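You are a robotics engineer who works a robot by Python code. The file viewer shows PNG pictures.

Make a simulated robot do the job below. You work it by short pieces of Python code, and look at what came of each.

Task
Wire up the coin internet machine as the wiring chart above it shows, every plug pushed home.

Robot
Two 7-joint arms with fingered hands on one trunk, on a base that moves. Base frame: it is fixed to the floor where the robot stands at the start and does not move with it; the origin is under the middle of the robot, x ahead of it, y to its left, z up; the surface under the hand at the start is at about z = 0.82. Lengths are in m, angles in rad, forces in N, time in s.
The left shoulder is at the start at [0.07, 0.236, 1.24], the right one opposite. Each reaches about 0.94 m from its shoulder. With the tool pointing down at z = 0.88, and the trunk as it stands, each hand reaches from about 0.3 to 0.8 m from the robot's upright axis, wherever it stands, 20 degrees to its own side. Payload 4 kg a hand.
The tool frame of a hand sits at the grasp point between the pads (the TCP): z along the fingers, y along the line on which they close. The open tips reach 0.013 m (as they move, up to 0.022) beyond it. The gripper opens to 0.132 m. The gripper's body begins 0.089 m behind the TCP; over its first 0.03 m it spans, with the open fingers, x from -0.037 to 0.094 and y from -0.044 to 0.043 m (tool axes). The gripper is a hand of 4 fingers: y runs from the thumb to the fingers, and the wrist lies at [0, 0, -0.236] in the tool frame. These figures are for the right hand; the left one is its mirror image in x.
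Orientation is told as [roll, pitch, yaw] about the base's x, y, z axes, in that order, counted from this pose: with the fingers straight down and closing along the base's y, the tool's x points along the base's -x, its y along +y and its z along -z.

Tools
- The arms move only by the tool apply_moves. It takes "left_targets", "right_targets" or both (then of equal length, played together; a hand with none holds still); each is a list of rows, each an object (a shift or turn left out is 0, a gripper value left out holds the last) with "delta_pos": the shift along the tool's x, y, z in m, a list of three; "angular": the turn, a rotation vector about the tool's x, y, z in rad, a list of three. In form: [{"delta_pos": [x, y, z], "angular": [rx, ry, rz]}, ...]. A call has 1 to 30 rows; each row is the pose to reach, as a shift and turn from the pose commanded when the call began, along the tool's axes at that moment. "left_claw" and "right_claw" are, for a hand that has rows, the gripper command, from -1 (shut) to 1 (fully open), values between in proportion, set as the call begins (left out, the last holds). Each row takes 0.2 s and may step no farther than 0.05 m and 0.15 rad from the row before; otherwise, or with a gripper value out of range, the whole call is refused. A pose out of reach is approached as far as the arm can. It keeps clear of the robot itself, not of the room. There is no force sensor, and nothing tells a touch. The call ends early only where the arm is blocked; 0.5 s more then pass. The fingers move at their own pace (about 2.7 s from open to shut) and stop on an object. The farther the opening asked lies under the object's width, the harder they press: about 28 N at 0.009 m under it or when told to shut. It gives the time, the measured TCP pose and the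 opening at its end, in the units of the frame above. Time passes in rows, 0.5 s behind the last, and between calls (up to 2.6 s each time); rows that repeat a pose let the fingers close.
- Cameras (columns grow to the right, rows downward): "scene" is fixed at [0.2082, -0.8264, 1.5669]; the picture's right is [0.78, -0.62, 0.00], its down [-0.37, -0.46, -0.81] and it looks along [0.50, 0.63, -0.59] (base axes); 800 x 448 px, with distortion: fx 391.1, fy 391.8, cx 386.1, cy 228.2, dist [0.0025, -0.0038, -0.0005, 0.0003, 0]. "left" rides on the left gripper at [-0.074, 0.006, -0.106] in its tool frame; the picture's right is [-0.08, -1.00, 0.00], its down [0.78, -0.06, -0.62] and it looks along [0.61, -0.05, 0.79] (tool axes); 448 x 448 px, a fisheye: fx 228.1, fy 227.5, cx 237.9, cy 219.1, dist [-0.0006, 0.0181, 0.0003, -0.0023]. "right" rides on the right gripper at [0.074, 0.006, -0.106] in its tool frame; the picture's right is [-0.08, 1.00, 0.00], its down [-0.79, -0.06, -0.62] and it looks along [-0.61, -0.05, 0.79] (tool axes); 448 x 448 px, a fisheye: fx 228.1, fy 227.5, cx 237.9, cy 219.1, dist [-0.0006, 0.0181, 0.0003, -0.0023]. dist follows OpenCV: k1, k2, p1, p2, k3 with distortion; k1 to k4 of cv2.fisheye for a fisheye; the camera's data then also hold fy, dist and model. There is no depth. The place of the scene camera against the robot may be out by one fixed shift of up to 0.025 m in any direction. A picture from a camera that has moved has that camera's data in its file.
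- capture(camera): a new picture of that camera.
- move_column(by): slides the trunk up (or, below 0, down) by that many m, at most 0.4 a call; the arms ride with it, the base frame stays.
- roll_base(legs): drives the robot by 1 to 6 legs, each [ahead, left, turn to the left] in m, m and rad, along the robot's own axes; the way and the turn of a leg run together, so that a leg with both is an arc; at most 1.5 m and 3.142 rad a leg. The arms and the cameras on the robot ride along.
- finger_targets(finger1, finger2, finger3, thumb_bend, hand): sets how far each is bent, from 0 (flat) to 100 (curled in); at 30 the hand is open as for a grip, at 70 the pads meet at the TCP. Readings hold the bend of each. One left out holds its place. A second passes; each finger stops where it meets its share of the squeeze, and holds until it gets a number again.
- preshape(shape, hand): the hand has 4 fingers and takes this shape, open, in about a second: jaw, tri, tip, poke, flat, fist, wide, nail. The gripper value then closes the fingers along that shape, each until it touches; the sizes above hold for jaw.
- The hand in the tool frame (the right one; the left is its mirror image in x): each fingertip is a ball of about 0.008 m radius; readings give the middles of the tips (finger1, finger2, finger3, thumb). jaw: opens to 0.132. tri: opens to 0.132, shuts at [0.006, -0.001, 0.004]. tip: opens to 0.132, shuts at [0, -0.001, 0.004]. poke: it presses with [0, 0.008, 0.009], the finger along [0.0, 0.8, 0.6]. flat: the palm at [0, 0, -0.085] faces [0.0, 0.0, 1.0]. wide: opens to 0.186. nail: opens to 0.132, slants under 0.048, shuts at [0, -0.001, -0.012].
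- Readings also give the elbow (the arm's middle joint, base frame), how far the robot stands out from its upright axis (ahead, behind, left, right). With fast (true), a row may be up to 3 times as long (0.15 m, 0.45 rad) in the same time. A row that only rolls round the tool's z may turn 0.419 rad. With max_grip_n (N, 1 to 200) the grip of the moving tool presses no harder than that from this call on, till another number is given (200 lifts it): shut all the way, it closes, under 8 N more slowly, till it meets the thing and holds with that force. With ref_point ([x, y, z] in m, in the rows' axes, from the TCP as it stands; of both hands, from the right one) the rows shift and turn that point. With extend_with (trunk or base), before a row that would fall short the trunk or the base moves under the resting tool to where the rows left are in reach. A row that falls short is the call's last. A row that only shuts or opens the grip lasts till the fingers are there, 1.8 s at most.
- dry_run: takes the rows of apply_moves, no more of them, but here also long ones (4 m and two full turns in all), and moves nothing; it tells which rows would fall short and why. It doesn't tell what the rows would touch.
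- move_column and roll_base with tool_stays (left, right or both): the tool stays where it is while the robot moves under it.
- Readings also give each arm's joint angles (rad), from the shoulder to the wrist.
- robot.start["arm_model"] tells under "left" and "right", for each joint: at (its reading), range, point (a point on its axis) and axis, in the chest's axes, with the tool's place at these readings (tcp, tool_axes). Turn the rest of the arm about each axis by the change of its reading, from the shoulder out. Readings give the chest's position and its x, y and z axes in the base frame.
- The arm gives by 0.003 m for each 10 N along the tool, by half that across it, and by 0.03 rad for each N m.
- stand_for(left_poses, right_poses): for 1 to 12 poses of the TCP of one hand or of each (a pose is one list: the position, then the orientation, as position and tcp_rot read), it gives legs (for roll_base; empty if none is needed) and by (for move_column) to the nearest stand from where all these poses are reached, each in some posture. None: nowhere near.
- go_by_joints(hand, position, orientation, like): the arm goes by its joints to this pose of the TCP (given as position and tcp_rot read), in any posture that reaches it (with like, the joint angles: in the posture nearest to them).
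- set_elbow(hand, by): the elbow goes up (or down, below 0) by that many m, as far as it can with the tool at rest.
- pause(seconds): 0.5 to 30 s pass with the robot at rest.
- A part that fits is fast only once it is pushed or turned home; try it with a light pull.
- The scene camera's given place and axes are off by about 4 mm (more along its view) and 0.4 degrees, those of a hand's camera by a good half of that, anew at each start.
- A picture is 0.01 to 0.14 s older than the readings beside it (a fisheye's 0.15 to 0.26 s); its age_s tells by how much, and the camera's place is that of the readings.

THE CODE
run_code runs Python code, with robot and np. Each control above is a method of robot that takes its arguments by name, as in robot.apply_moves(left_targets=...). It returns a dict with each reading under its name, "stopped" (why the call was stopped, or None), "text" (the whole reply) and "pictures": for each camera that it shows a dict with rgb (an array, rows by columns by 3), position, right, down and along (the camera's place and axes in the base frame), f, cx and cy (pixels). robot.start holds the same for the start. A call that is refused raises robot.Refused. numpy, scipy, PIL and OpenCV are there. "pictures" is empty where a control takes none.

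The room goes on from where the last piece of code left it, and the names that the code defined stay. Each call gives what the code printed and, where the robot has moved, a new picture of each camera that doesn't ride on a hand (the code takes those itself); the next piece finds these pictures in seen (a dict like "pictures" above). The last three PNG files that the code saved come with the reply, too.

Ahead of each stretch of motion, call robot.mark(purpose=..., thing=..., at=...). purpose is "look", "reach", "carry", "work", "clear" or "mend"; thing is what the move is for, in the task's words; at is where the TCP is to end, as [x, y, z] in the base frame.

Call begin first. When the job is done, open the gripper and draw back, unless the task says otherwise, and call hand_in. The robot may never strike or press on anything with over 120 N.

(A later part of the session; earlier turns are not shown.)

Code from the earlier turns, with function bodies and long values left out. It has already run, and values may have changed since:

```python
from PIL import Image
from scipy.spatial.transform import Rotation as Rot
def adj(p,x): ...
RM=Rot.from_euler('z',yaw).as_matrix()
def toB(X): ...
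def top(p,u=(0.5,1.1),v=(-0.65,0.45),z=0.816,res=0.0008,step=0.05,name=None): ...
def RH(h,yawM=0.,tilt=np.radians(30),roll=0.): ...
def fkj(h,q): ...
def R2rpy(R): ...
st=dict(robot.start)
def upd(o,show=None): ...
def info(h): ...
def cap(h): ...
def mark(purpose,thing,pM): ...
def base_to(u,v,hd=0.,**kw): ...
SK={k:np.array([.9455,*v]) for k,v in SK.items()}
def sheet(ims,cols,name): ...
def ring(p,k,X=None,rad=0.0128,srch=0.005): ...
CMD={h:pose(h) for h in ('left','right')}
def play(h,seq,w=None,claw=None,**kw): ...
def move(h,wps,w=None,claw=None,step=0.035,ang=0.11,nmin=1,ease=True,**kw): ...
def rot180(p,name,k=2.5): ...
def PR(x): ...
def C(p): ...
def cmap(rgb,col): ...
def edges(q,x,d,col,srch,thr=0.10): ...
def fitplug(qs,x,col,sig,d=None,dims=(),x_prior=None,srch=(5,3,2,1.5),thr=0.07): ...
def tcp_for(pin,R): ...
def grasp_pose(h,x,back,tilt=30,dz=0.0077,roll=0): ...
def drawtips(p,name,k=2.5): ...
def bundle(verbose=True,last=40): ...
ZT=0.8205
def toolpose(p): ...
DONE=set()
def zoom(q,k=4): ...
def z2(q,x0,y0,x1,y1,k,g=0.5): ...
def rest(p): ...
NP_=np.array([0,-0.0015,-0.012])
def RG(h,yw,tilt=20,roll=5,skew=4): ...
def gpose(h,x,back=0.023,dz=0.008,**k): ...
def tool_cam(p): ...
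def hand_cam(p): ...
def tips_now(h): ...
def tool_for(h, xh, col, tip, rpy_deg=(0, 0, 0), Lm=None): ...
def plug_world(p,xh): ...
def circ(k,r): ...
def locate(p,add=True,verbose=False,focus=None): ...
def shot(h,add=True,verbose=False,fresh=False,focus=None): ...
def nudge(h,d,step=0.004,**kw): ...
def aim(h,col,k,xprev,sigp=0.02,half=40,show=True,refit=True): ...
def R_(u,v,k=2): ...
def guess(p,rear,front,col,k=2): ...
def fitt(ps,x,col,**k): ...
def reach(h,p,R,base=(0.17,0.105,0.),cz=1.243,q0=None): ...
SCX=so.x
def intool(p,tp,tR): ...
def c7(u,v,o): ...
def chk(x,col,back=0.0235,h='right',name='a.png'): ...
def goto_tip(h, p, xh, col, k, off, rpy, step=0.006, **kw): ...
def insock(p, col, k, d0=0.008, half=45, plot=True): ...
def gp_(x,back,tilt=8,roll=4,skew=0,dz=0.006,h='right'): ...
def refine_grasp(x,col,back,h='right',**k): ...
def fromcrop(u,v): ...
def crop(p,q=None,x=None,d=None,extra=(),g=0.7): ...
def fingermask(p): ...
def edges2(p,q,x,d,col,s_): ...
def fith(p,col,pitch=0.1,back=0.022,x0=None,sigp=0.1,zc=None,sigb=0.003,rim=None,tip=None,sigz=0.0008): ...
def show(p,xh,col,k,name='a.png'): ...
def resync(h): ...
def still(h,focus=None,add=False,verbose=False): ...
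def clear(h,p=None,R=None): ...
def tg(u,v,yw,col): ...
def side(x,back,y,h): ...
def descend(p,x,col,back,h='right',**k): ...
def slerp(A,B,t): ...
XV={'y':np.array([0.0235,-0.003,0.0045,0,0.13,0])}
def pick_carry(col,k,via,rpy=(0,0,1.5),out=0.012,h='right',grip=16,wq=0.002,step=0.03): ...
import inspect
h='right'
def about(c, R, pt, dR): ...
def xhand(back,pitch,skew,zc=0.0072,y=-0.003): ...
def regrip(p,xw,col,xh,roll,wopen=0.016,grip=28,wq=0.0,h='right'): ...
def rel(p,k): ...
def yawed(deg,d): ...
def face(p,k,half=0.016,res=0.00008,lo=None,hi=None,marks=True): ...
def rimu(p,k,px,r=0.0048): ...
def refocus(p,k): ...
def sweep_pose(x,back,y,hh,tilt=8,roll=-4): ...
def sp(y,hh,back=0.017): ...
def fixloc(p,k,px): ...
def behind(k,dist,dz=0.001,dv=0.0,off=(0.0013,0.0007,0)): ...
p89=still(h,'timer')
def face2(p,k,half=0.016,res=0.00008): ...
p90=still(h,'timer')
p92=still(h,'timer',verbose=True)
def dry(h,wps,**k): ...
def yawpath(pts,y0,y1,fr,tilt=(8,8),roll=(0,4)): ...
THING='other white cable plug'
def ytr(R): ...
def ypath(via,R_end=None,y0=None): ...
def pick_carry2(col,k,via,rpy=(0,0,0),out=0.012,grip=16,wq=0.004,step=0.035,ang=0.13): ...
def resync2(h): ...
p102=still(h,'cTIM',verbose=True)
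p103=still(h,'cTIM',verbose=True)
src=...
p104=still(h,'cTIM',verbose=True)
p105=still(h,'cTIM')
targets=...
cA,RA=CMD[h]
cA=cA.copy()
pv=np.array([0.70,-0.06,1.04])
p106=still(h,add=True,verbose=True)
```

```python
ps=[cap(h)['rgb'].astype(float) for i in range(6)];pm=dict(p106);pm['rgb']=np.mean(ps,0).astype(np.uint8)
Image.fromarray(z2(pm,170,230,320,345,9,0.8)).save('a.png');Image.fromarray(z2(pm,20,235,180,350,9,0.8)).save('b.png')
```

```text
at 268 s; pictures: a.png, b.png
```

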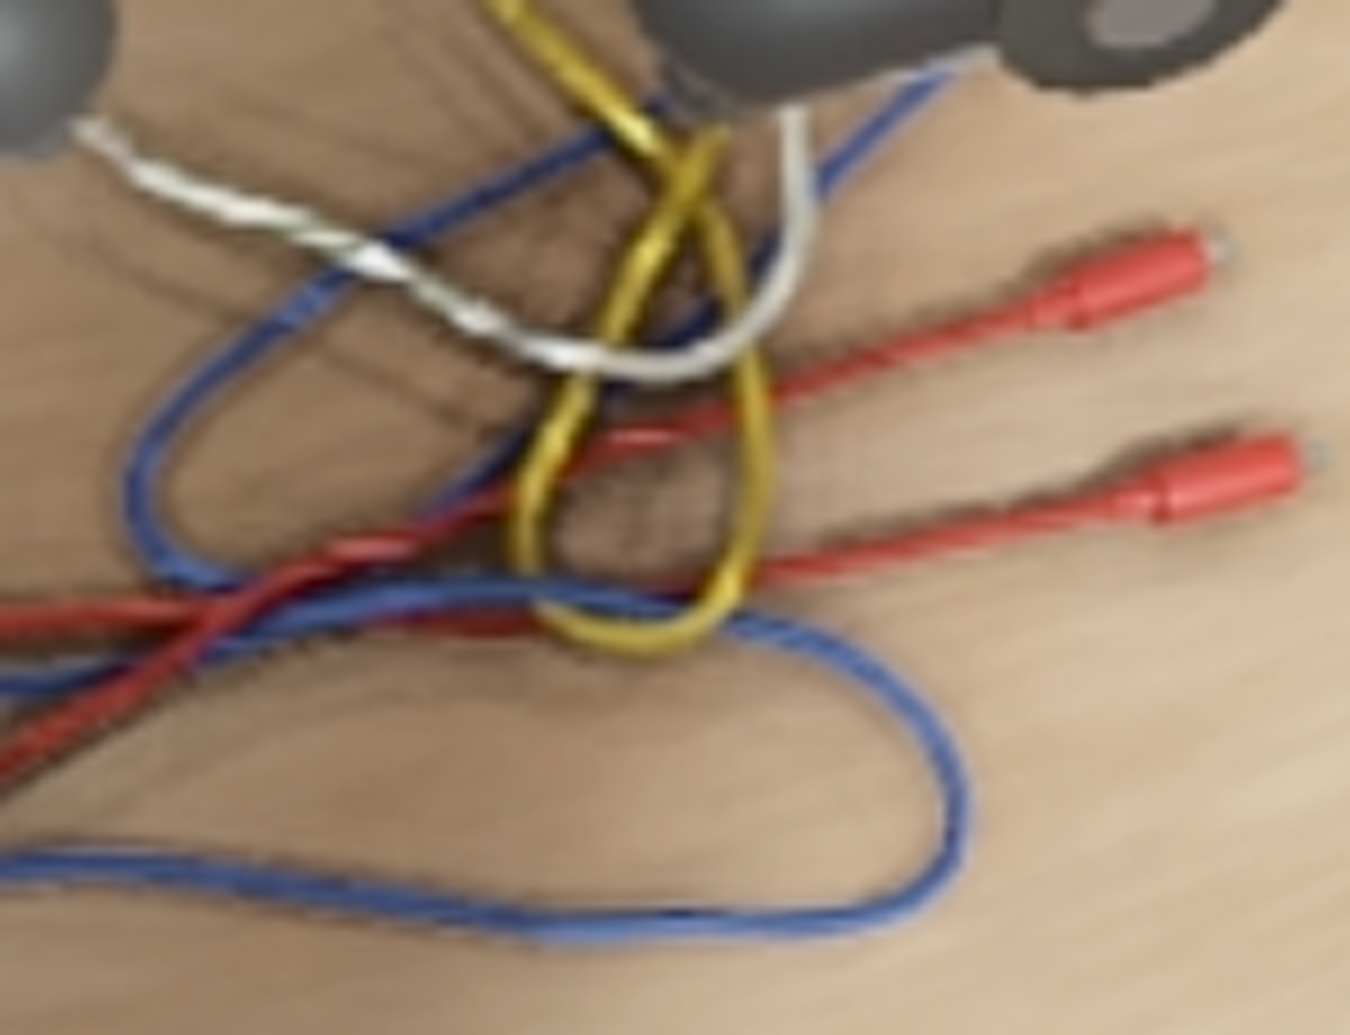

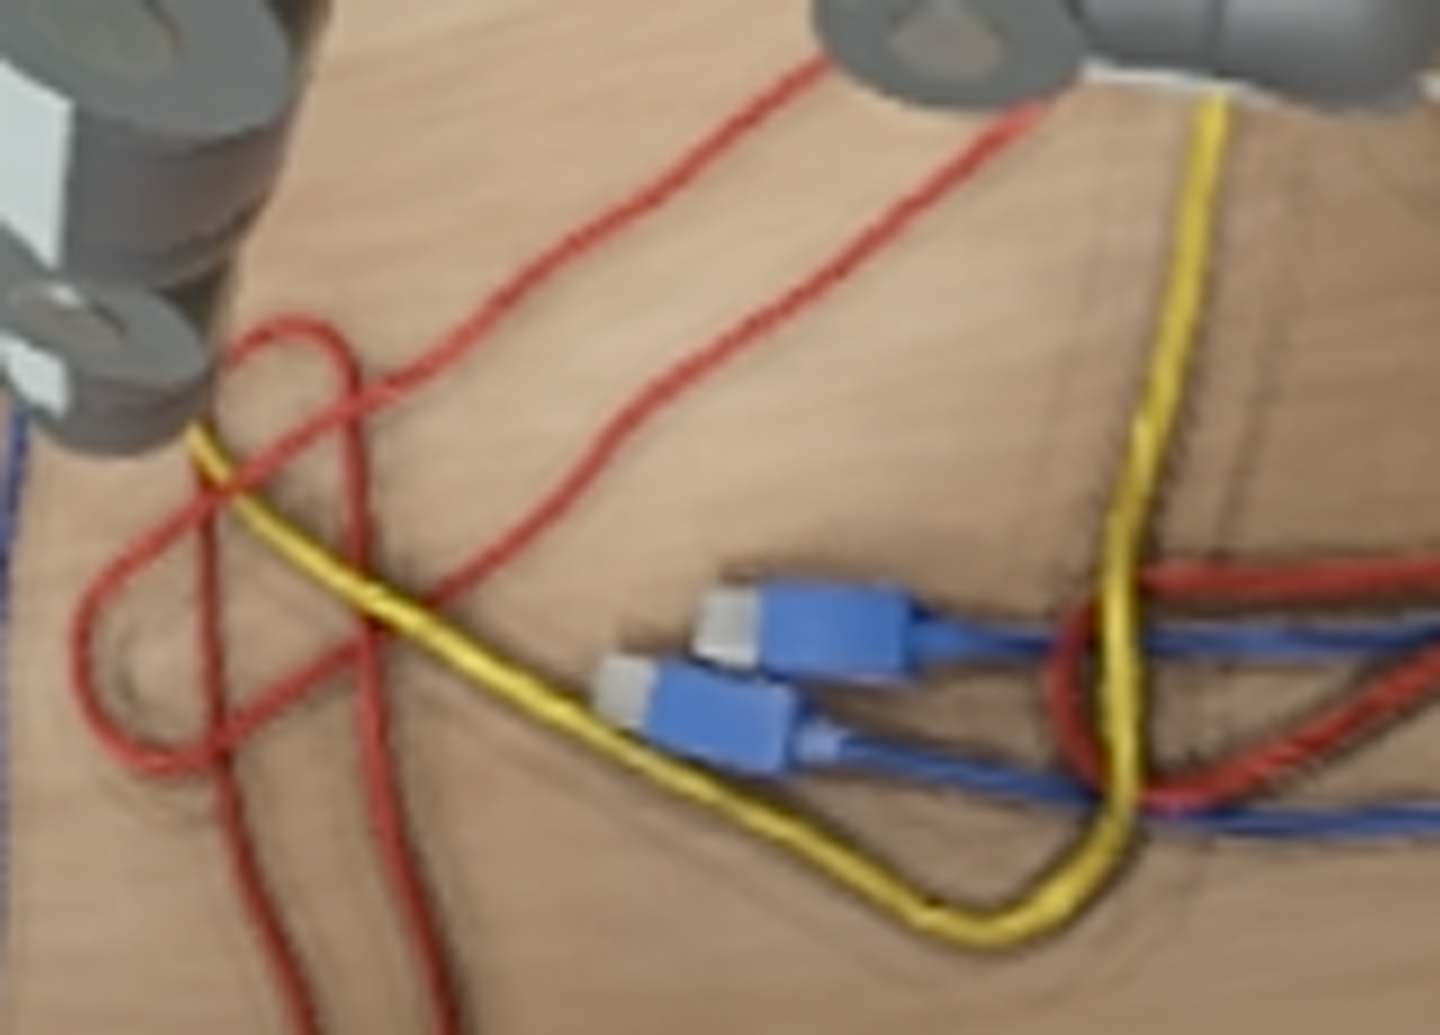

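```python
qn=np.array(st['right_joint angles'])
def fkM(q,base,cz=1.247):
    P,Rr,J,ps=fkj(h,q);Rb=Rot.from_euler('z',base[2]).as_matrix();o=np.array([base[0],base[1],cz]);return Rb@P+o,Rb@Rr,[Rb@x+o for x in ps]
for base,tgt in (((0.177,0.15,0.55),(0.68,0.15,1.04)),((0.177,0.15,0.55),(0.70,0.0,1.04)),((0.177,0.15,0.37),(0.72,0.15,1.02))):
    Rt=RH(h,np.radians(20),np.radians(5),0)
    r=reach(h,tgt,Rt,base,1.247,q0=[2.0,0.9,-2.2,1.9,-1.0,0.3,0.9]);print(r)
    for s in np.linspace(0,1,7):
        P,Rr,ps=fkM(qn+(r[0]-qn)*s,base);print('  ',P.round(2),ytr(Rr).round(0),ps[3].round(2))
```

```text
(array([ 2.28,  0.93, -2.07,  2.26, -1.37,  0.28,  1.46]), np.float64(0.0), np.float64(0.09), array([ 0.65, -0.14,  1.39]))
   [ 0.7  -0.07  1.05] [-10.  -8.   0.] [ 0.52 -0.26  1.44]
   [ 0.68 -0.05  1.01] [-17. -12.  11.] [ 0.5  -0.31  1.36]
   [0.67 0.01 0.99] [-17. -17.  19.] [ 0.52 -0.32  1.29]
   [0.65 0.08 0.98] [ -9. -19.  23.] [ 0.57 -0.29  1.25]
   [0.64 0.14 0.99] [  3. -14.  23.] [ 0.62 -0.24  1.25]
   [0.64 0.17 1.01] [15. -5. 14.] [ 0.66 -0.19  1.3 ]
   [0.68 0.15 1.04] [20.  5.  0.] [ 0.65 -0.14  1.39]
(array([ 2.45,  1.43, -2.08,  2.31, -1.47,  0.25,  1.04]), np.float64(0.1104), np.float64(0.0), array([ 0.59, -0.27,  1.3 ]))
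   [ 0.7  -0.07  1.05] [-10.  -8.   0.] [ 0.52 -0.26  1.44]
   [ 0.69 -0.08  1.04] [-14.  -7.   8.] [ 0.49 -0.31  1.39]
   [ 0.68 -0.05  1.02] [-13.  -8.  16.] [ 0.48 -0.33  1.33]
   [ 0.68 -0.01  1.01] [-6. -7. 22.] [ 0.5  -0.33  1.28]
   [0.68 0.04 1.02] [ 4. -2. 24.] [ 0.53 -0.32  1.25]
   [0.69 0.07 1.03] [16.  5. 21.] [ 0.57 -0.29  1.26]
   [0.71 0.07 1.06] [25. 13. 12.] [ 0.59 -0.27  1.3 ]
(array([ 2.13,  0.66, -2.05,  1.97, -1.27,  0.27,  1.28]), np.float64(0.0), np.float64(0.2), array([ 0.63, -0.13,  1.39]))
   [ 0.65 -0.16  1.05] [-21.  -8.   0.] [ 0.44 -0.31  1.44]
   [ 0.65 -0.13  1.01] [-27. -13.  13.] [ 0.43 -0.36  1.35]
   [ 0.66 -0.06  0.97] [-26. -19.  22.] [ 0.46 -0.37  1.27]
   [0.66 0.04 0.96] [-18. -21.  28.] [ 0.52 -0.33  1.22]
   [0.66 0.12 0.97] [ -3. -16.  27.] [ 0.59 -0.27  1.23]
   [0.67 0.16 0.99] [12. -6. 17.] [ 0.63 -0.2   1.29]
   [0.72 0.15 1.02] [20.  5. -0.] [ 0.63 -0.13  1.39]
at 268 s; pictures: none, as the robot has not moved
```

```python
THING='second yellow cable plug'
tgt=np.array([0.73,0.16,1.02]);Rt=RH(h,np.radians(20),np.radians(5),0)
mark('reach',THING,tgt)
base_to(0.177,0.15,0.37);BASE=(0.177,0.15,0.37)
r=reach(h,tgt,Rt,BASE,1.247,q0=[2.0,0.7,-2.1,1.9,-1.0,0.3,1.2]);print(r)
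o=upd(robot.go_by_joints(hand='right',position=[float(x) for x in toB(tgt)],orientation=[float(x) for x in R2rpy(RM@Rt)],like=[float(x) for x in r[0]]))
resync2(h);info(h);print(CMD[h][0],ytr(CMD[h][1]))
p107=still(h,add=True,verbose=True);rot180(p107,'a.png',2)
```

```text
base M [0.1721 0.1485 0.    ] 0.3711849872731944
(array([ 2.12,  0.63, -2.06,  1.91, -1.26,  0.28,  1.26]), np.float64(0.0), np.float64(0.21), array([ 0.63, -0.12,  1.39]))
right t 274.9 M [0.7301 0.1598 1.0202] rpy [-0.     -0.085   0.3462] w 0.0284 bend [1.0, 66.0, 0.0, 50.0] q [ 2.14  0.65 -2.05  1.94 -1.28  0.28  1.27] elb [ 0.6312 -0.1232  1.3853]
[0.7297 0.1596 1.02  ] [19.998   5.001  -0.0002]
rings [('mPOW', 68, 0.0118), ('mNET', 71, 0.0118), ('rPOW', 61, 0.0121), ('rIN', 57, 0.0123), ('aer', 72, 0.0118)] n [-0.0013 -0.0002  0.0007  0.0002 -0.001   0.0018]
at 275 s; pictures: scene, a.png
```

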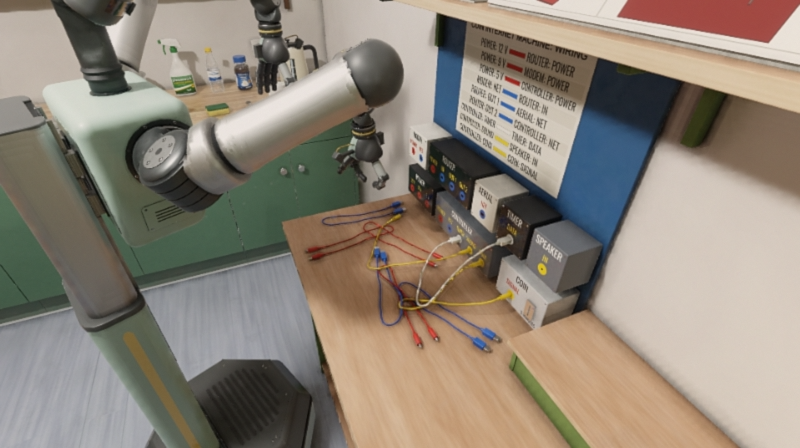

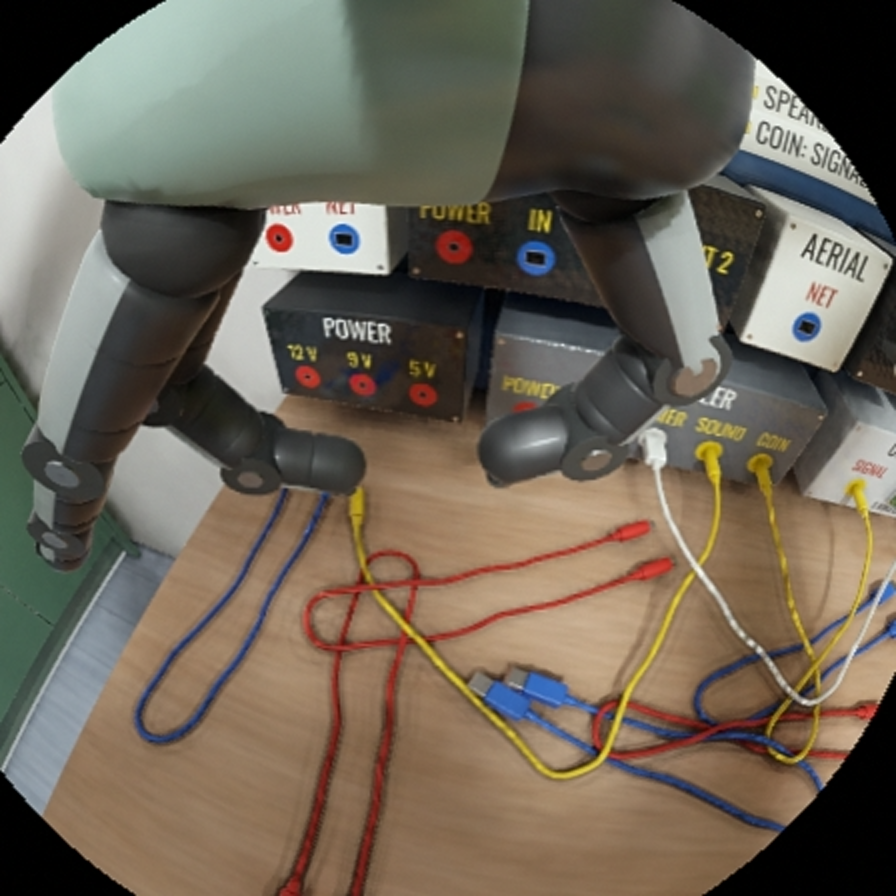

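```python
xa=fitt([p107],guess(p107,(356,517),(358,490),'y'),'y');print(np.degrees(xa[5]))
off=toolpose(p107)[0]-CMD[h][0];print(off*1000)
g,Rg=gp_(xa,0.0243,skew=3,roll=5)
mark('reach',THING,g)
move(h,[(g+[-0.02,-0.015,0.09],slerp(CMD[h][1],Rg,0.8)),(g+[0,0,0.022],Rg)],w=0.02,step=0.035)
p108=still(h,add=True,verbose=True);rot180(p108,'a.png',2);info(h)
```

```text
fit [ 0.8589  0.2501  0.8259  0.     -0.      0.3134] sd [0.0006 0.0006 0.0003 0.0001 0.005  0.0324] n [42] {}
17.95861540152767
[-0.7387  0.2355  0.8473]
rings [('12V', 72, 0.0122), ('9V', 72, 0.0121), ('5V', 53, 0.0121), ('cPOW', 72, 0.012), ('cNET', 72, 0.0121)] n [-0.0007 -0.0001  0.0007 -0.0006 -0.0006 -0.0027]
right t 278.3 M [0.8373 0.2469 0.8367] rpy [ 0.089  -0.142   0.3522] w 0.0199 bend [1.0, 70.0, 2.0, 53.0] q [ 1.71  0.39 -2.16  1.34 -0.92  0.17  1.02] elb [ 0.6706 -0.019   1.2691]
at 278 s; pictures: scene, a.png
```

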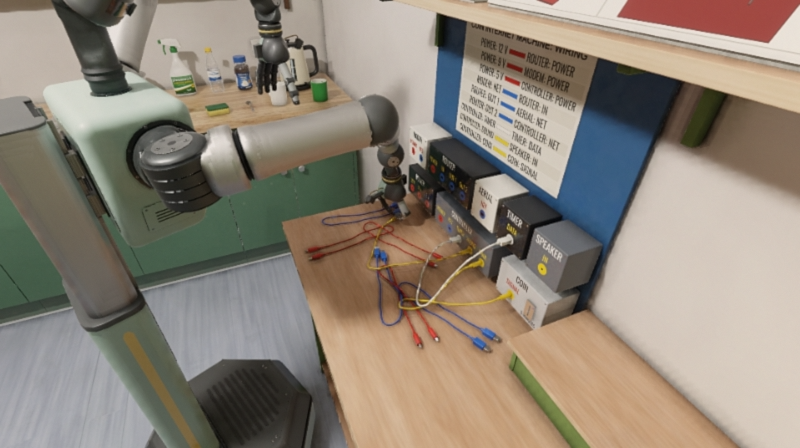

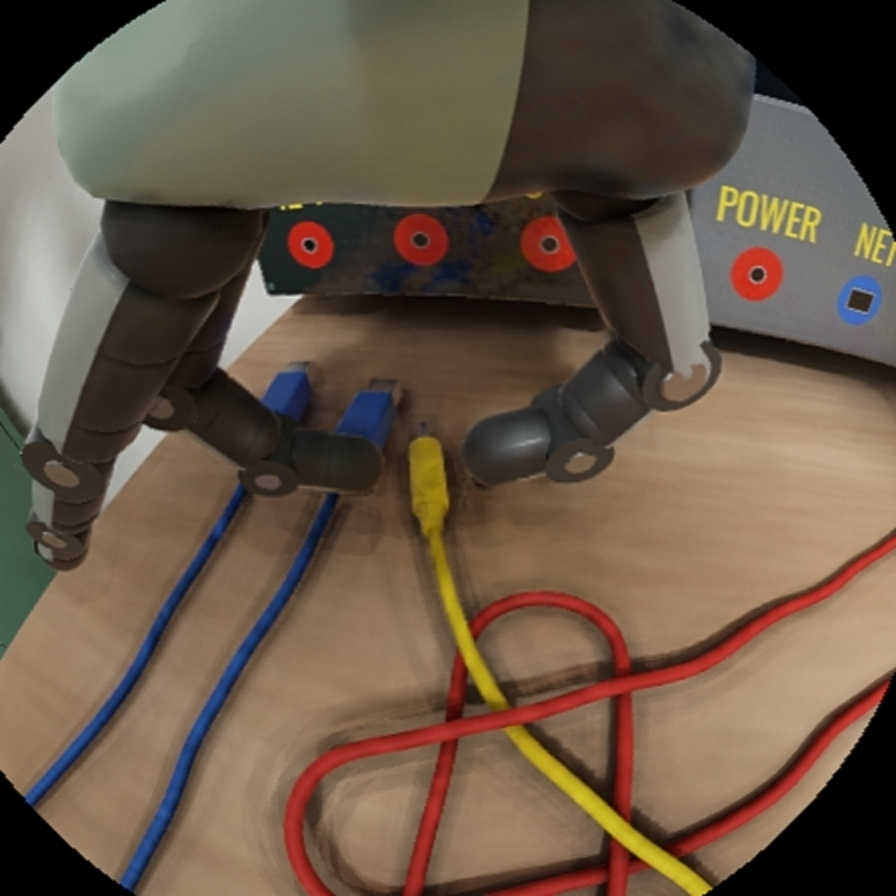

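```python
xa=fitt([p108],guess(p108,(430,505),(425,445),'y'),'y');print(np.degrees(xa[5]))
xf=fitplug([C(p108)],xa,'y',[.004,.004,.0005,1e-4,.1,.2])[0];print(np.degrees(xf[3:]))
p109,xa=descend(p108,xa,'y',0.0243,skew=3,roll=6)
```

```text
fit [0.8623 0.2515 0.8261 0.     0.0015 0.3345] sd [0.0003 0.0002 0.0003 0.0001 0.0049 0.0067] n [97] {}
19.16814693429341
fit [0.8613 0.2511 0.8267 0.     0.0575 0.3374] sd [0.0005 0.0002 0.0004 0.0001 0.0214 0.0063] n [96] {}
[ 0.      3.2939 19.332 ]
fit [0.8623 0.2515 0.8261 0.     0.0016 0.3352] sd [0.0003 0.0002 0.0003 0.0001 0.0049 0.0067] n [97] {}
tool-cmd mm [ 1.2 -0.1  0.8]
fit [ 0.8615  0.2508  0.8264 -0.      0.0001  0.3425] sd [0.0003 0.0002 0.0003 0.0001 0.0048 0.0056] n [108] {}
tool-cmd mm [ 1.4 -1.1  3.6] tips h [0.0167, 0.011, 0.0209, 0.0094] pinch-plug (plug axes) mm [ 0.8 -0.4  3.7]
at 280 s; pictures: scene, a.png
```

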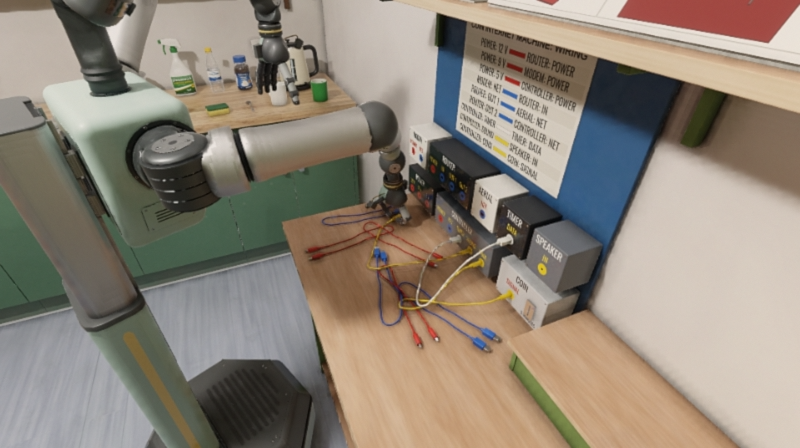

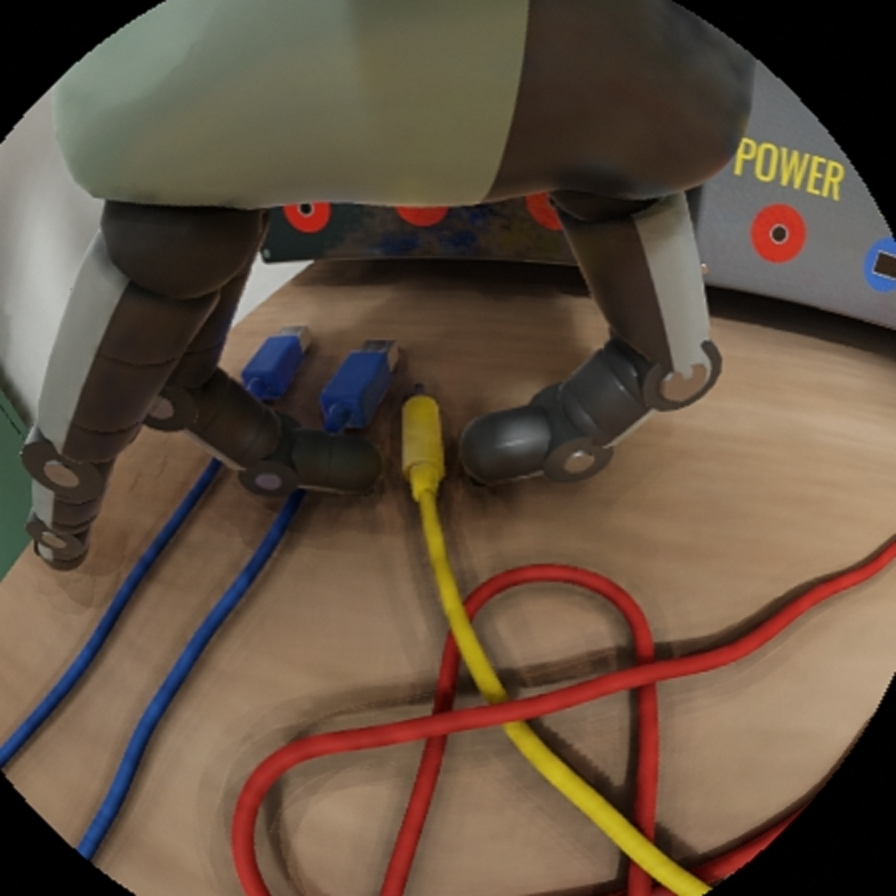

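```python
def pick_lift(col,wq):
    play(h,[CMD[h]],w=wq,max_grip_n=5);print('shut',st[h+'_grip_width'])
    g=CMD[h][0].copy()
    move(h,[(g+[0,0,0.016],None)],step=0.008,ease=False);print('lifted',st[h+'_grip_width'])
pt,Rt=tool_for(h,XV['y'],'y',SK['spk']-[0.012,0,0],(0,0,2))
mark('carry',THING,pt)
pick_lift('y',0.002)
move(h,ypath([(0.815,0.235,0.885,15),(0.745,0.17,0.93,-10),(0.70,0.02,0.965,-40)]),step=0.03,w=0.002,max_grip_n=16)
p110=still(h);rot180(p110,'a.png',2);info(h)
```

```text
shut 0.0067
lifted 0.0048
right t 286.3 M [0.7014 0.0205 0.9659] rpy [ 0.101  -0.137  -0.7088] w 0.0026 bend [27.0, 74.0, 27.0, 90.0] q [ 2.1   1.06 -2.12  2.27 -1.36 -0.02  2.23] elb [ 0.594  -0.2464  1.332 ]
at 286 s; pictures: scene, a.png
```

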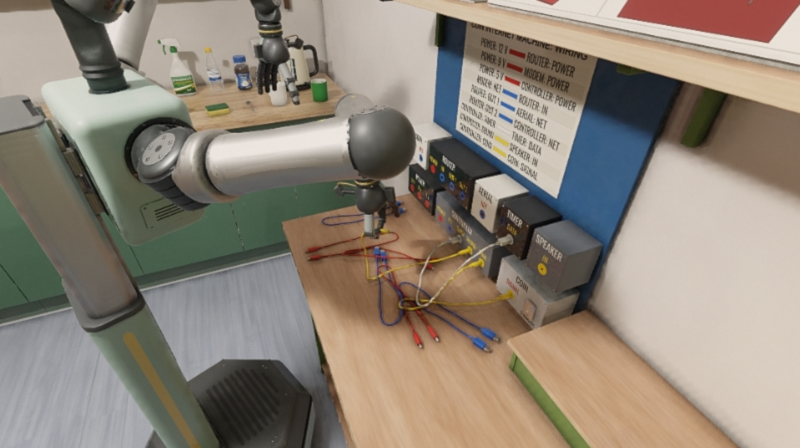

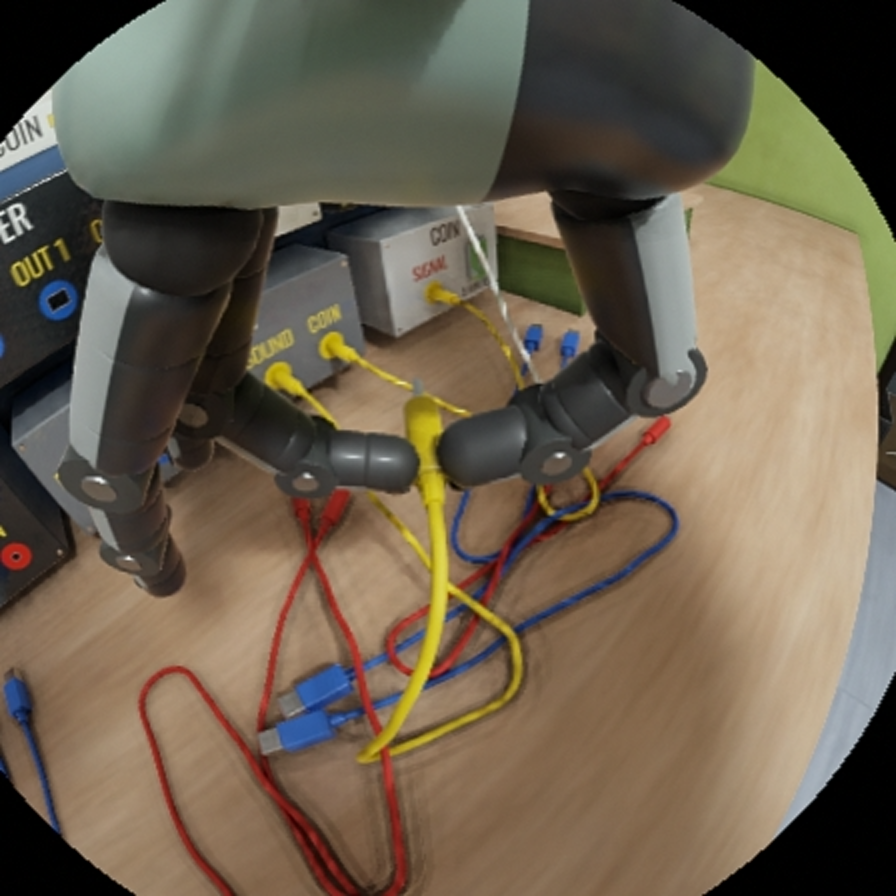

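```python
pt,Rt=tool_for(h,XV['y'],'y',SK['spk']-[0.012,0,0],(0,0,2));pt=pt-[0.001,0.0005,0]
wps=ypath([(0.715,-0.10,1.0,-45),(0.77,-0.23,1.02,-28),(0.85,-0.28,1.008,-4)],Rt)+[(pt,Rt)]
dry(h,wps,step=0.03)
```

```text
18 right hand would fall short: row 6, 7, 8, 9, 10, 11, 12, 13, 14, 15, 16, 17 (row 6: joint 3, 5 at its end (1 is at the shoulder); short by 0.008 m and 0.0 rad; another posture of the arm reaches the last pose; with extend_with the robot looks for a place from which the rows are in reach)
right fingertips at the last pose, as now bent (base frame): [[0.78, -0.432, 0.993], [0.784, -0.504, 1.01], [0.824, -0.442, 0.999], [0.778, -0.524, 1.013]]
at 286 s; pictures: scene
```

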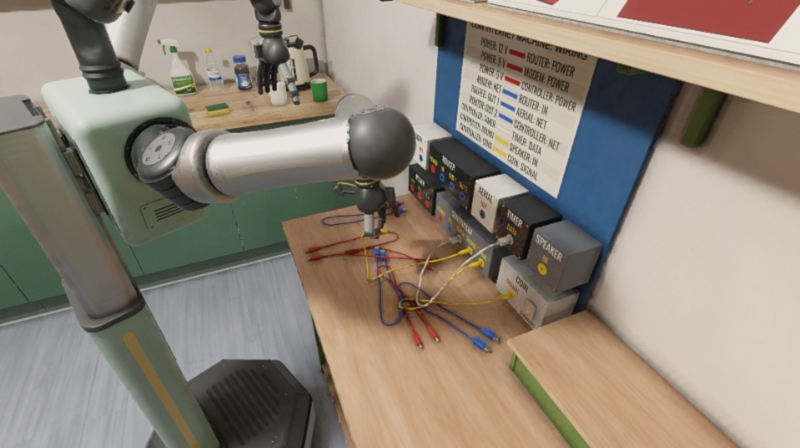

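```python
def P_(u,v,z,yw,tilt,roll): return (np.array([u,v,z]),RH(h,*np.radians([yw,tilt,roll])))
for roll in (12,20,28):
    pt,Rt=tool_for(h,XV['y'],'y',SK['spk']-[0.012,0,0],(roll,0,2));pt=pt-[0.001,0.0005,0]
    pe,Re=tool_for(h,XV['y'],'y',SK['spk']+[0.022,0,0],(roll,0,6))
    wps=[P_(0.735,-0.09,0.985,-35,14,roll*0.8),P_(0.785,-0.215,1.0,-20,14,roll),P_(0.85,-0.275,1.003,-3,10,roll),(pt,Rt),(pe,Re)]
    print(roll);dry(h,wps,step=0.03)
```

```text
12
17 right hand would fall short: row 7, 8, 9, 10, 11, 12, 13, 14 (row 7: joint 3, 5 at its end (1 is at the shoulder); short by 0.028 m and 0.052 rad; another posture of the arm reaches the last pose; with extend_with the robot looks for a place from which the rows are in reach)
right fingertips at the last pose, as now bent (base frame): [[0.807, -0.442, 1.01], [0.816, -0.516, 1.012], [0.852, -0.451, 1.016], [0.812, -0.537, 1.011]]
20
17 right hand would fall short: row 17 (row 17: joint 3 at its end (1 is at the shoulder); short by 0.009 m and 0.017 rad; another posture of the arm reaches the last pose; with extend_with the robot looks for a place from which the rows are in reach)
right fingertips at the last pose, as now bent (base frame): [[0.807, -0.443, 1.021], [0.816, -0.517, 1.014], [0.852, -0.453, 1.027], [0.812, -0.537, 1.009]]
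28
17 right hand would fall short: row 16, 17 (row 16: joint 3 at its end (1 is at the shoulder); short by 0.012 m and 0.017 rad; another posture of the arm reaches the last pose; with extend_with the robot looks for a place from which the rows are in reach)
right fingertips at the last pose, as now bent (base frame): [[0.807, -0.446, 1.033], [0.816, -0.517, 1.015], [0.851, -0.456, 1.038], [0.812, -0.537, 1.008]]
at 286 s; pictures: scene
```

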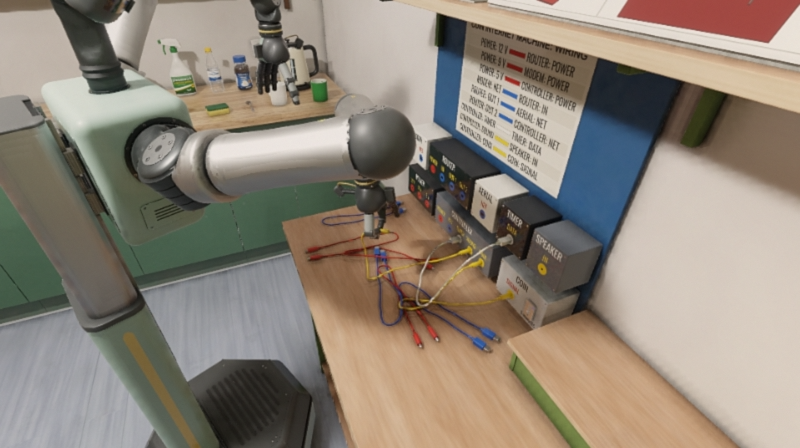

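```python
base_to(0.177,0.03,0.35);BASE=(0.177,0.03,0.35)
resync2(h);info(h)
for roll in (8,15,22):
    pt,Rt=tool_for(h,XV['y'],'y',SK['spk']-[0.012,0,0],(roll,0,2));pt=pt-[0.001,0.0005,0]
    pe,Re=tool_for(h,XV['y'],'y',SK['spk']+[0.025,0,0],(roll,0,6))
    wps=[P_(0.775,-0.215,0.998,-22,13,roll),P_(0.85,-0.275,1.003,-3,10,roll),(pt,Rt),(pe,Re)]
    print(roll);dry(h,wps,step=0.03)
```

```text
base M [0.1797 0.0288 0.    ] 0.3561849872731944
right t 288.1 M [ 0.7025 -0.1083  0.9638] rpy [ 0.105  -0.136  -0.7338] w 0.0026 bend [27.0, 74.0, 27.0, 90.0] q [ 2.1   1.06 -2.12  2.27 -1.36 -0.03  2.24] elb [ 0.5902 -0.3739  1.3346]
8
13 every row is in reach
right fingertips at the last pose, as now bent (base frame): [[0.81, -0.444, 1.004], [0.819, -0.517, 1.011], [0.855, -0.452, 1.01], [0.815, -0.538, 1.012]]
15
13 every row is in reach
right fingertips at the last pose, as now bent (base frame): [[0.81, -0.444, 1.014], [0.819, -0.518, 1.013], [0.855, -0.453, 1.02], [0.815, -0.538, 1.01]]
22
13 every row is in reach
right fingertips at the last pose, as now bent (base frame): [[0.81, -0.445, 1.024], [0.819, -0.518, 1.014], [0.854, -0.455, 1.03], [0.815, -0.539, 1.009]]
at 288 s; pictures: scene
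```

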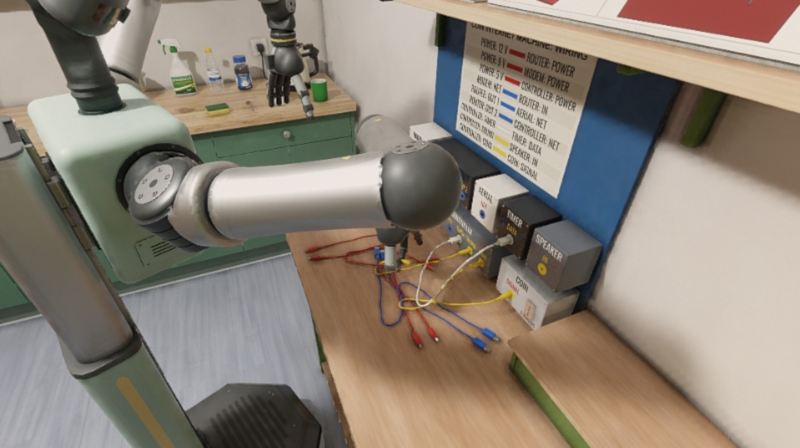

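```python
roll=15
pt,Rt=tool_for(h,XV['y'],'y',SK['spk']-[0.012,0,0],(roll,0,2));pt=pt-[0.001,0.0005,0]
move(h,[P_(0.765,-0.225,1.003,-22,13,roll),P_(0.845,-0.278,1.006,-3,10,roll),(pt,Rt)],step=0.03)
p111=still(h,'spk',add=True,verbose=True);rot180(p111,'b.png',2);info(h)
x111=fith(p111,'y',pitch=0.15,back=0.024);show(p111,x111,'y','spk')
```

```text
rings [('aer', 69, 0.0117), ('spk', 62, 0.0121)] n [ 0.0003  0.0001 -0.0002  0.001  -0.0002 -0.0018]
right t 291.8 M [ 0.8949 -0.2815  1.0003] rpy [ 0.261  -0.13   -0.0008] w 0.0027 bend [27.0, 74.0, 27.0, 90.0] q [ 2.08  1.21 -2.14  1.28 -1.3   0.38  0.44] elb [ 0.5663 -0.4091  1.3075]
in hand [ 0.0225 -0.0025  0.0069] deg [-0.   0.5 -0.1] sd deg [0.  1.7 0.8] back 0.0225 z at pinch 0.0071 (0.0066) n 49
tip-socket mm [-11.1  -2.7   3.7] plug deg [15.  -6.9 -0.2] tool-cmd mm [ 3.4 -1.5 -0.4]
at 292 s; pictures: scene, b.png, a.png
```

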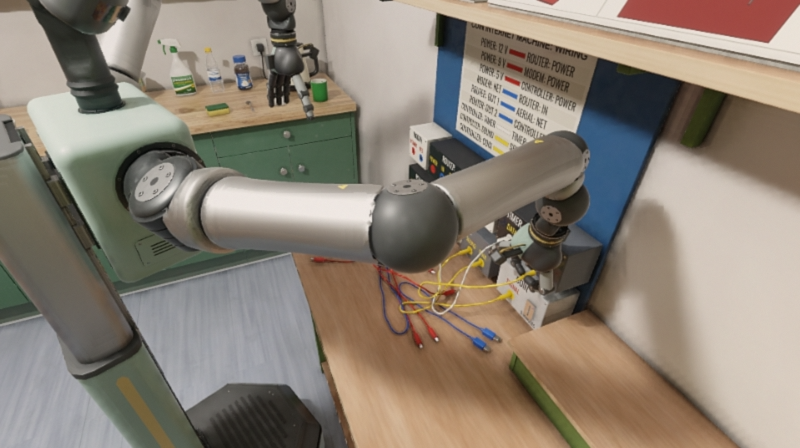

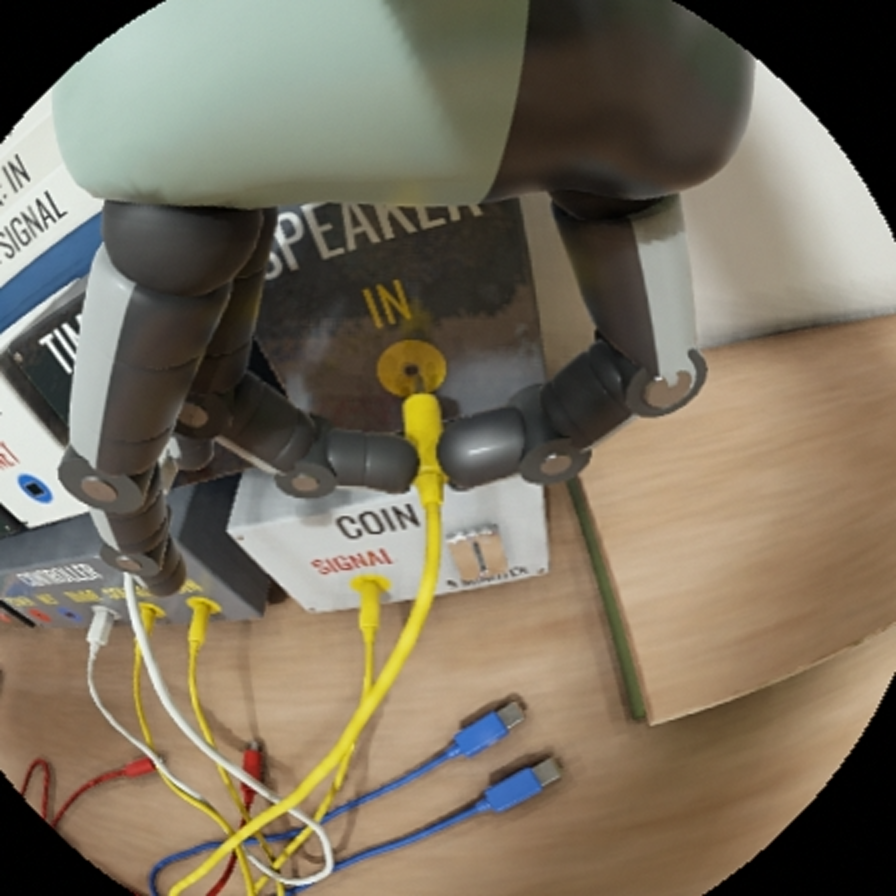

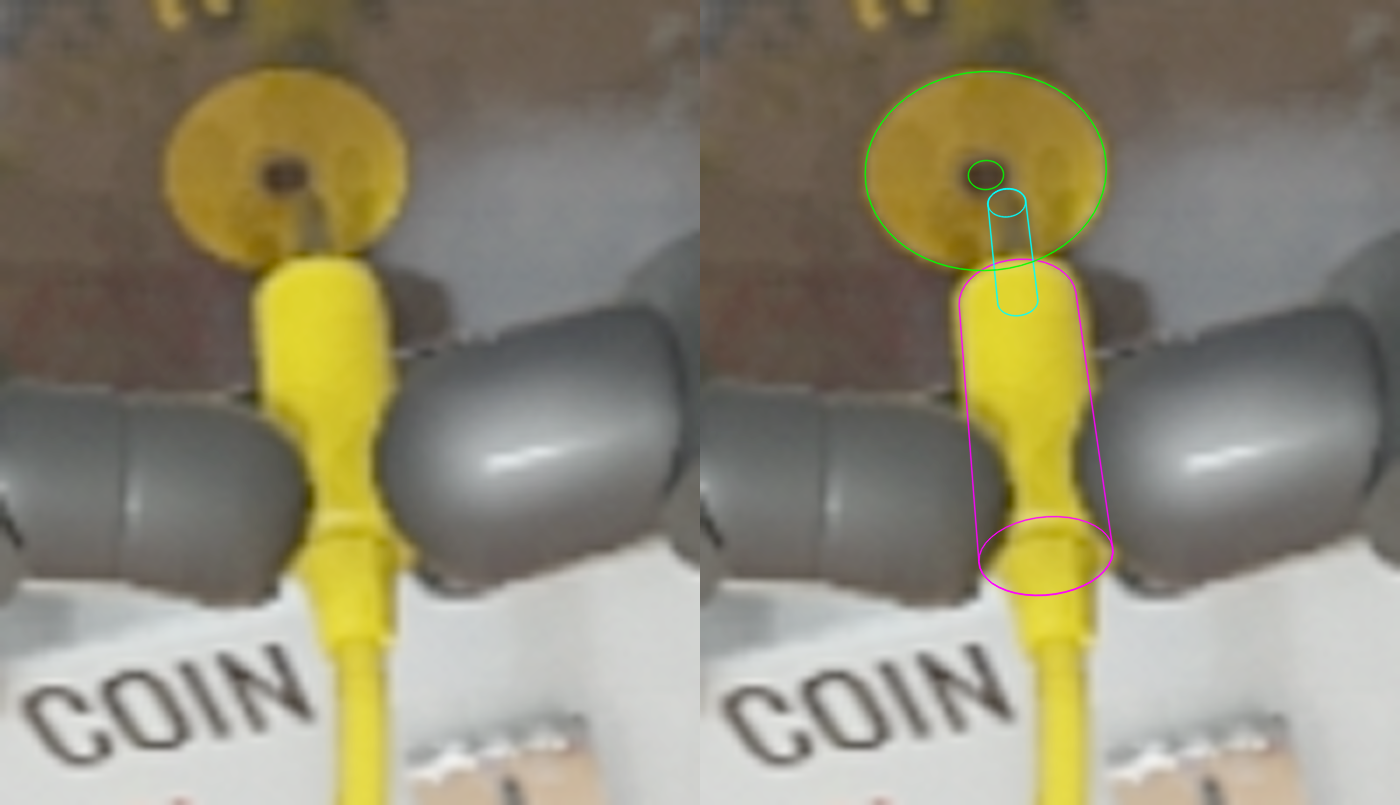

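```python
x111=fith(p111,'y',pitch=0.03,back=0.0225,x0=x111,rim=(345,516),tip=(308,196))
goto_tip(h,p111,x111,'y','spk',[-0.0025,0,0],(15,-5,3))
p112=still(h,'spk',verbose=True);x112=fith(p112,'y',pitch=x111[4],back=0.0225,x0=x111,rim=(345,516));show(p112,x112,'y','spk');print(clear(h,*toolpose(p112)),ytr(CMD[h][1]));info(h)
```

```text
in hand [ 0.0226 -0.0025  0.0069] deg [ 0.   0.3 -0.4] sd deg [0.  0.5 0.4] back 0.0226 z at pinch 0.0070 (0.0066) n 51
rings [('aer', 66, 0.0118), ('spk', 61, 0.0122)] n [ 0.001   0.0001 -0.0001 -0.0005 -0.0002 -0.0012]
in hand [ 0.0226 -0.0026  0.0066] deg [ 0.   0.7 -0.6] sd deg [0.  0.7 0.5] back 0.0226 z at pinch 0.0069 (0.0066) n 51
tip-socket mm [-3.1  0.5 -0. ] plug deg [15.3 -4.3  2.9] tool-cmd mm [ 2.6 -1.   0.1]
[59.3 31.2 13.3 30. ] [ 4.9188  5.3159 15.0247]
right t 293.7 M [ 0.9002 -0.2807  0.9993] rpy [ 0.266  -0.09    0.0592] w 0.0027 bend [27.0, 74.0, 27.0, 90.0] q [ 2.04  1.12 -2.17  1.15 -1.32  0.48  0.32] elb [ 0.5855 -0.3897  1.3104]
at 294 s; pictures: scene, a.png
```

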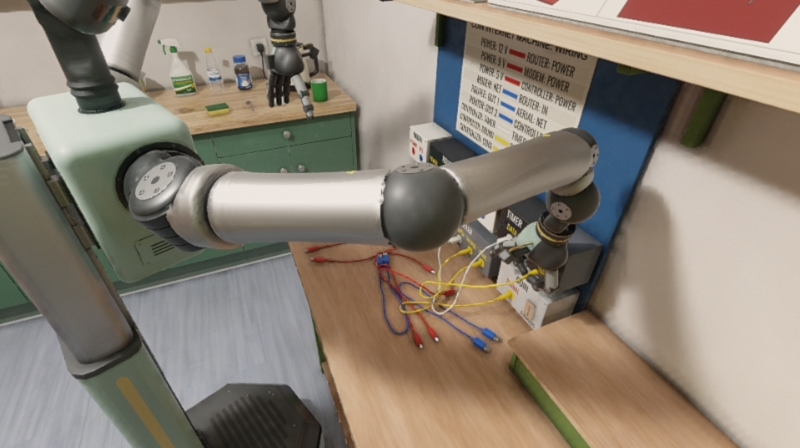

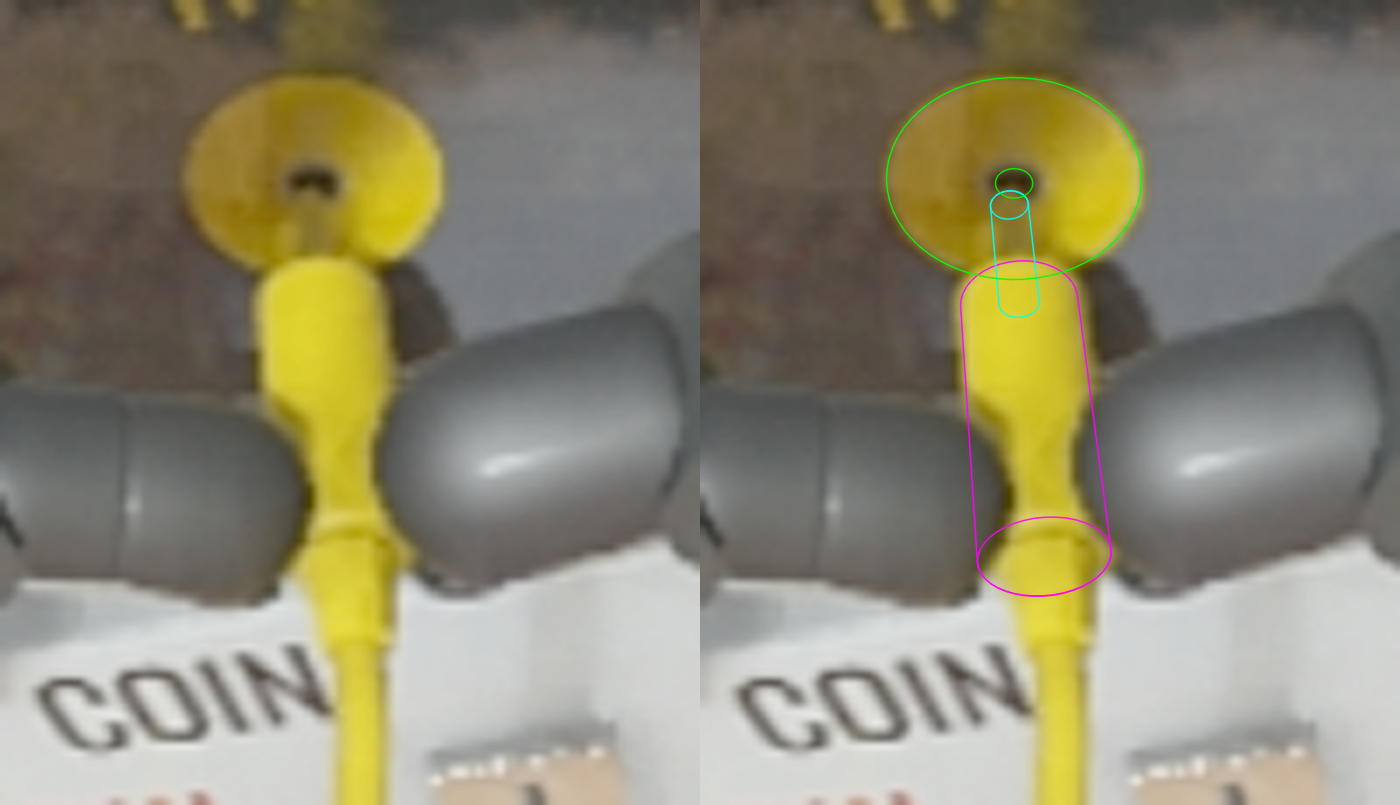

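```python
cA,RA=CMD[h]; cA=cA.copy();pin=cA+RA@np.array([0,-0.002,-0.008])
def yawed(deg,d,tl=0):
    dR=Rot.from_euler('z',np.radians(deg)).as_matrix()@Rot.from_rotvec(-np.radians(tl)*RA[:,1]).as_matrix()
    c,R=about(cA,RA,pin,dR);return (c+np.array(d)/1000,R)
mark('work',THING,cA+[0.016,0,0])
play(h,[yawed(0,[2.2,-0.3,-0.2]),yawed(0,[4.5,-0.3,-0.2]),yawed(0,[7,-0.1,0.3],0.5),yawed(0.5,[8.5,0.6,1.6],2),yawed(1,[10,1.0,2.4],3.5)])
play(h,[yawed(1.5,[12,1.3,2.4],4.5),yawed(2,[14,0.8,2.9],5)],w=0.0,max_grip_n=28)
p113=still(h,'spk');x113=fith(p113,'y',pitch=0.15,back=0.0225,x0=xhand(0.0225,8,-3),sigp=0.05);show(p113,x113,'y','spk');print(clear(h,*toolpose(p113)),rel(p112,'spk'),rel(p113,'spk'));info(h)
```

```text
in hand [ 0.0216 -0.0027  0.0044] deg [ 0.   4.7 -0.3] sd deg [0.  1.1 0.4] back 0.0216 z at pinch 0.0062 (0.0058) n 51
tip-socket mm [5.1 0.8 0.8] plug deg [15.1 -5.   4.8] tool-cmd mm [-2.4 -2.5 -1.6]
[51.5 22.5  6.3 21. ] [-39.   -1.9   2.4] [-30.3  -2.6   3.6]
right t 296.4 M [ 0.9105 -0.2797  0.999 ] rpy [ 0.265  -0.168   0.0692] w 0.0002 bend [26.0, 74.0, 26.0, 90.0] q [ 2.04  1.16 -2.14  1.2  -1.27  0.42  0.33] elb [ 0.576  -0.3978  1.3073]
at 296 s; pictures: scene, a.png
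```

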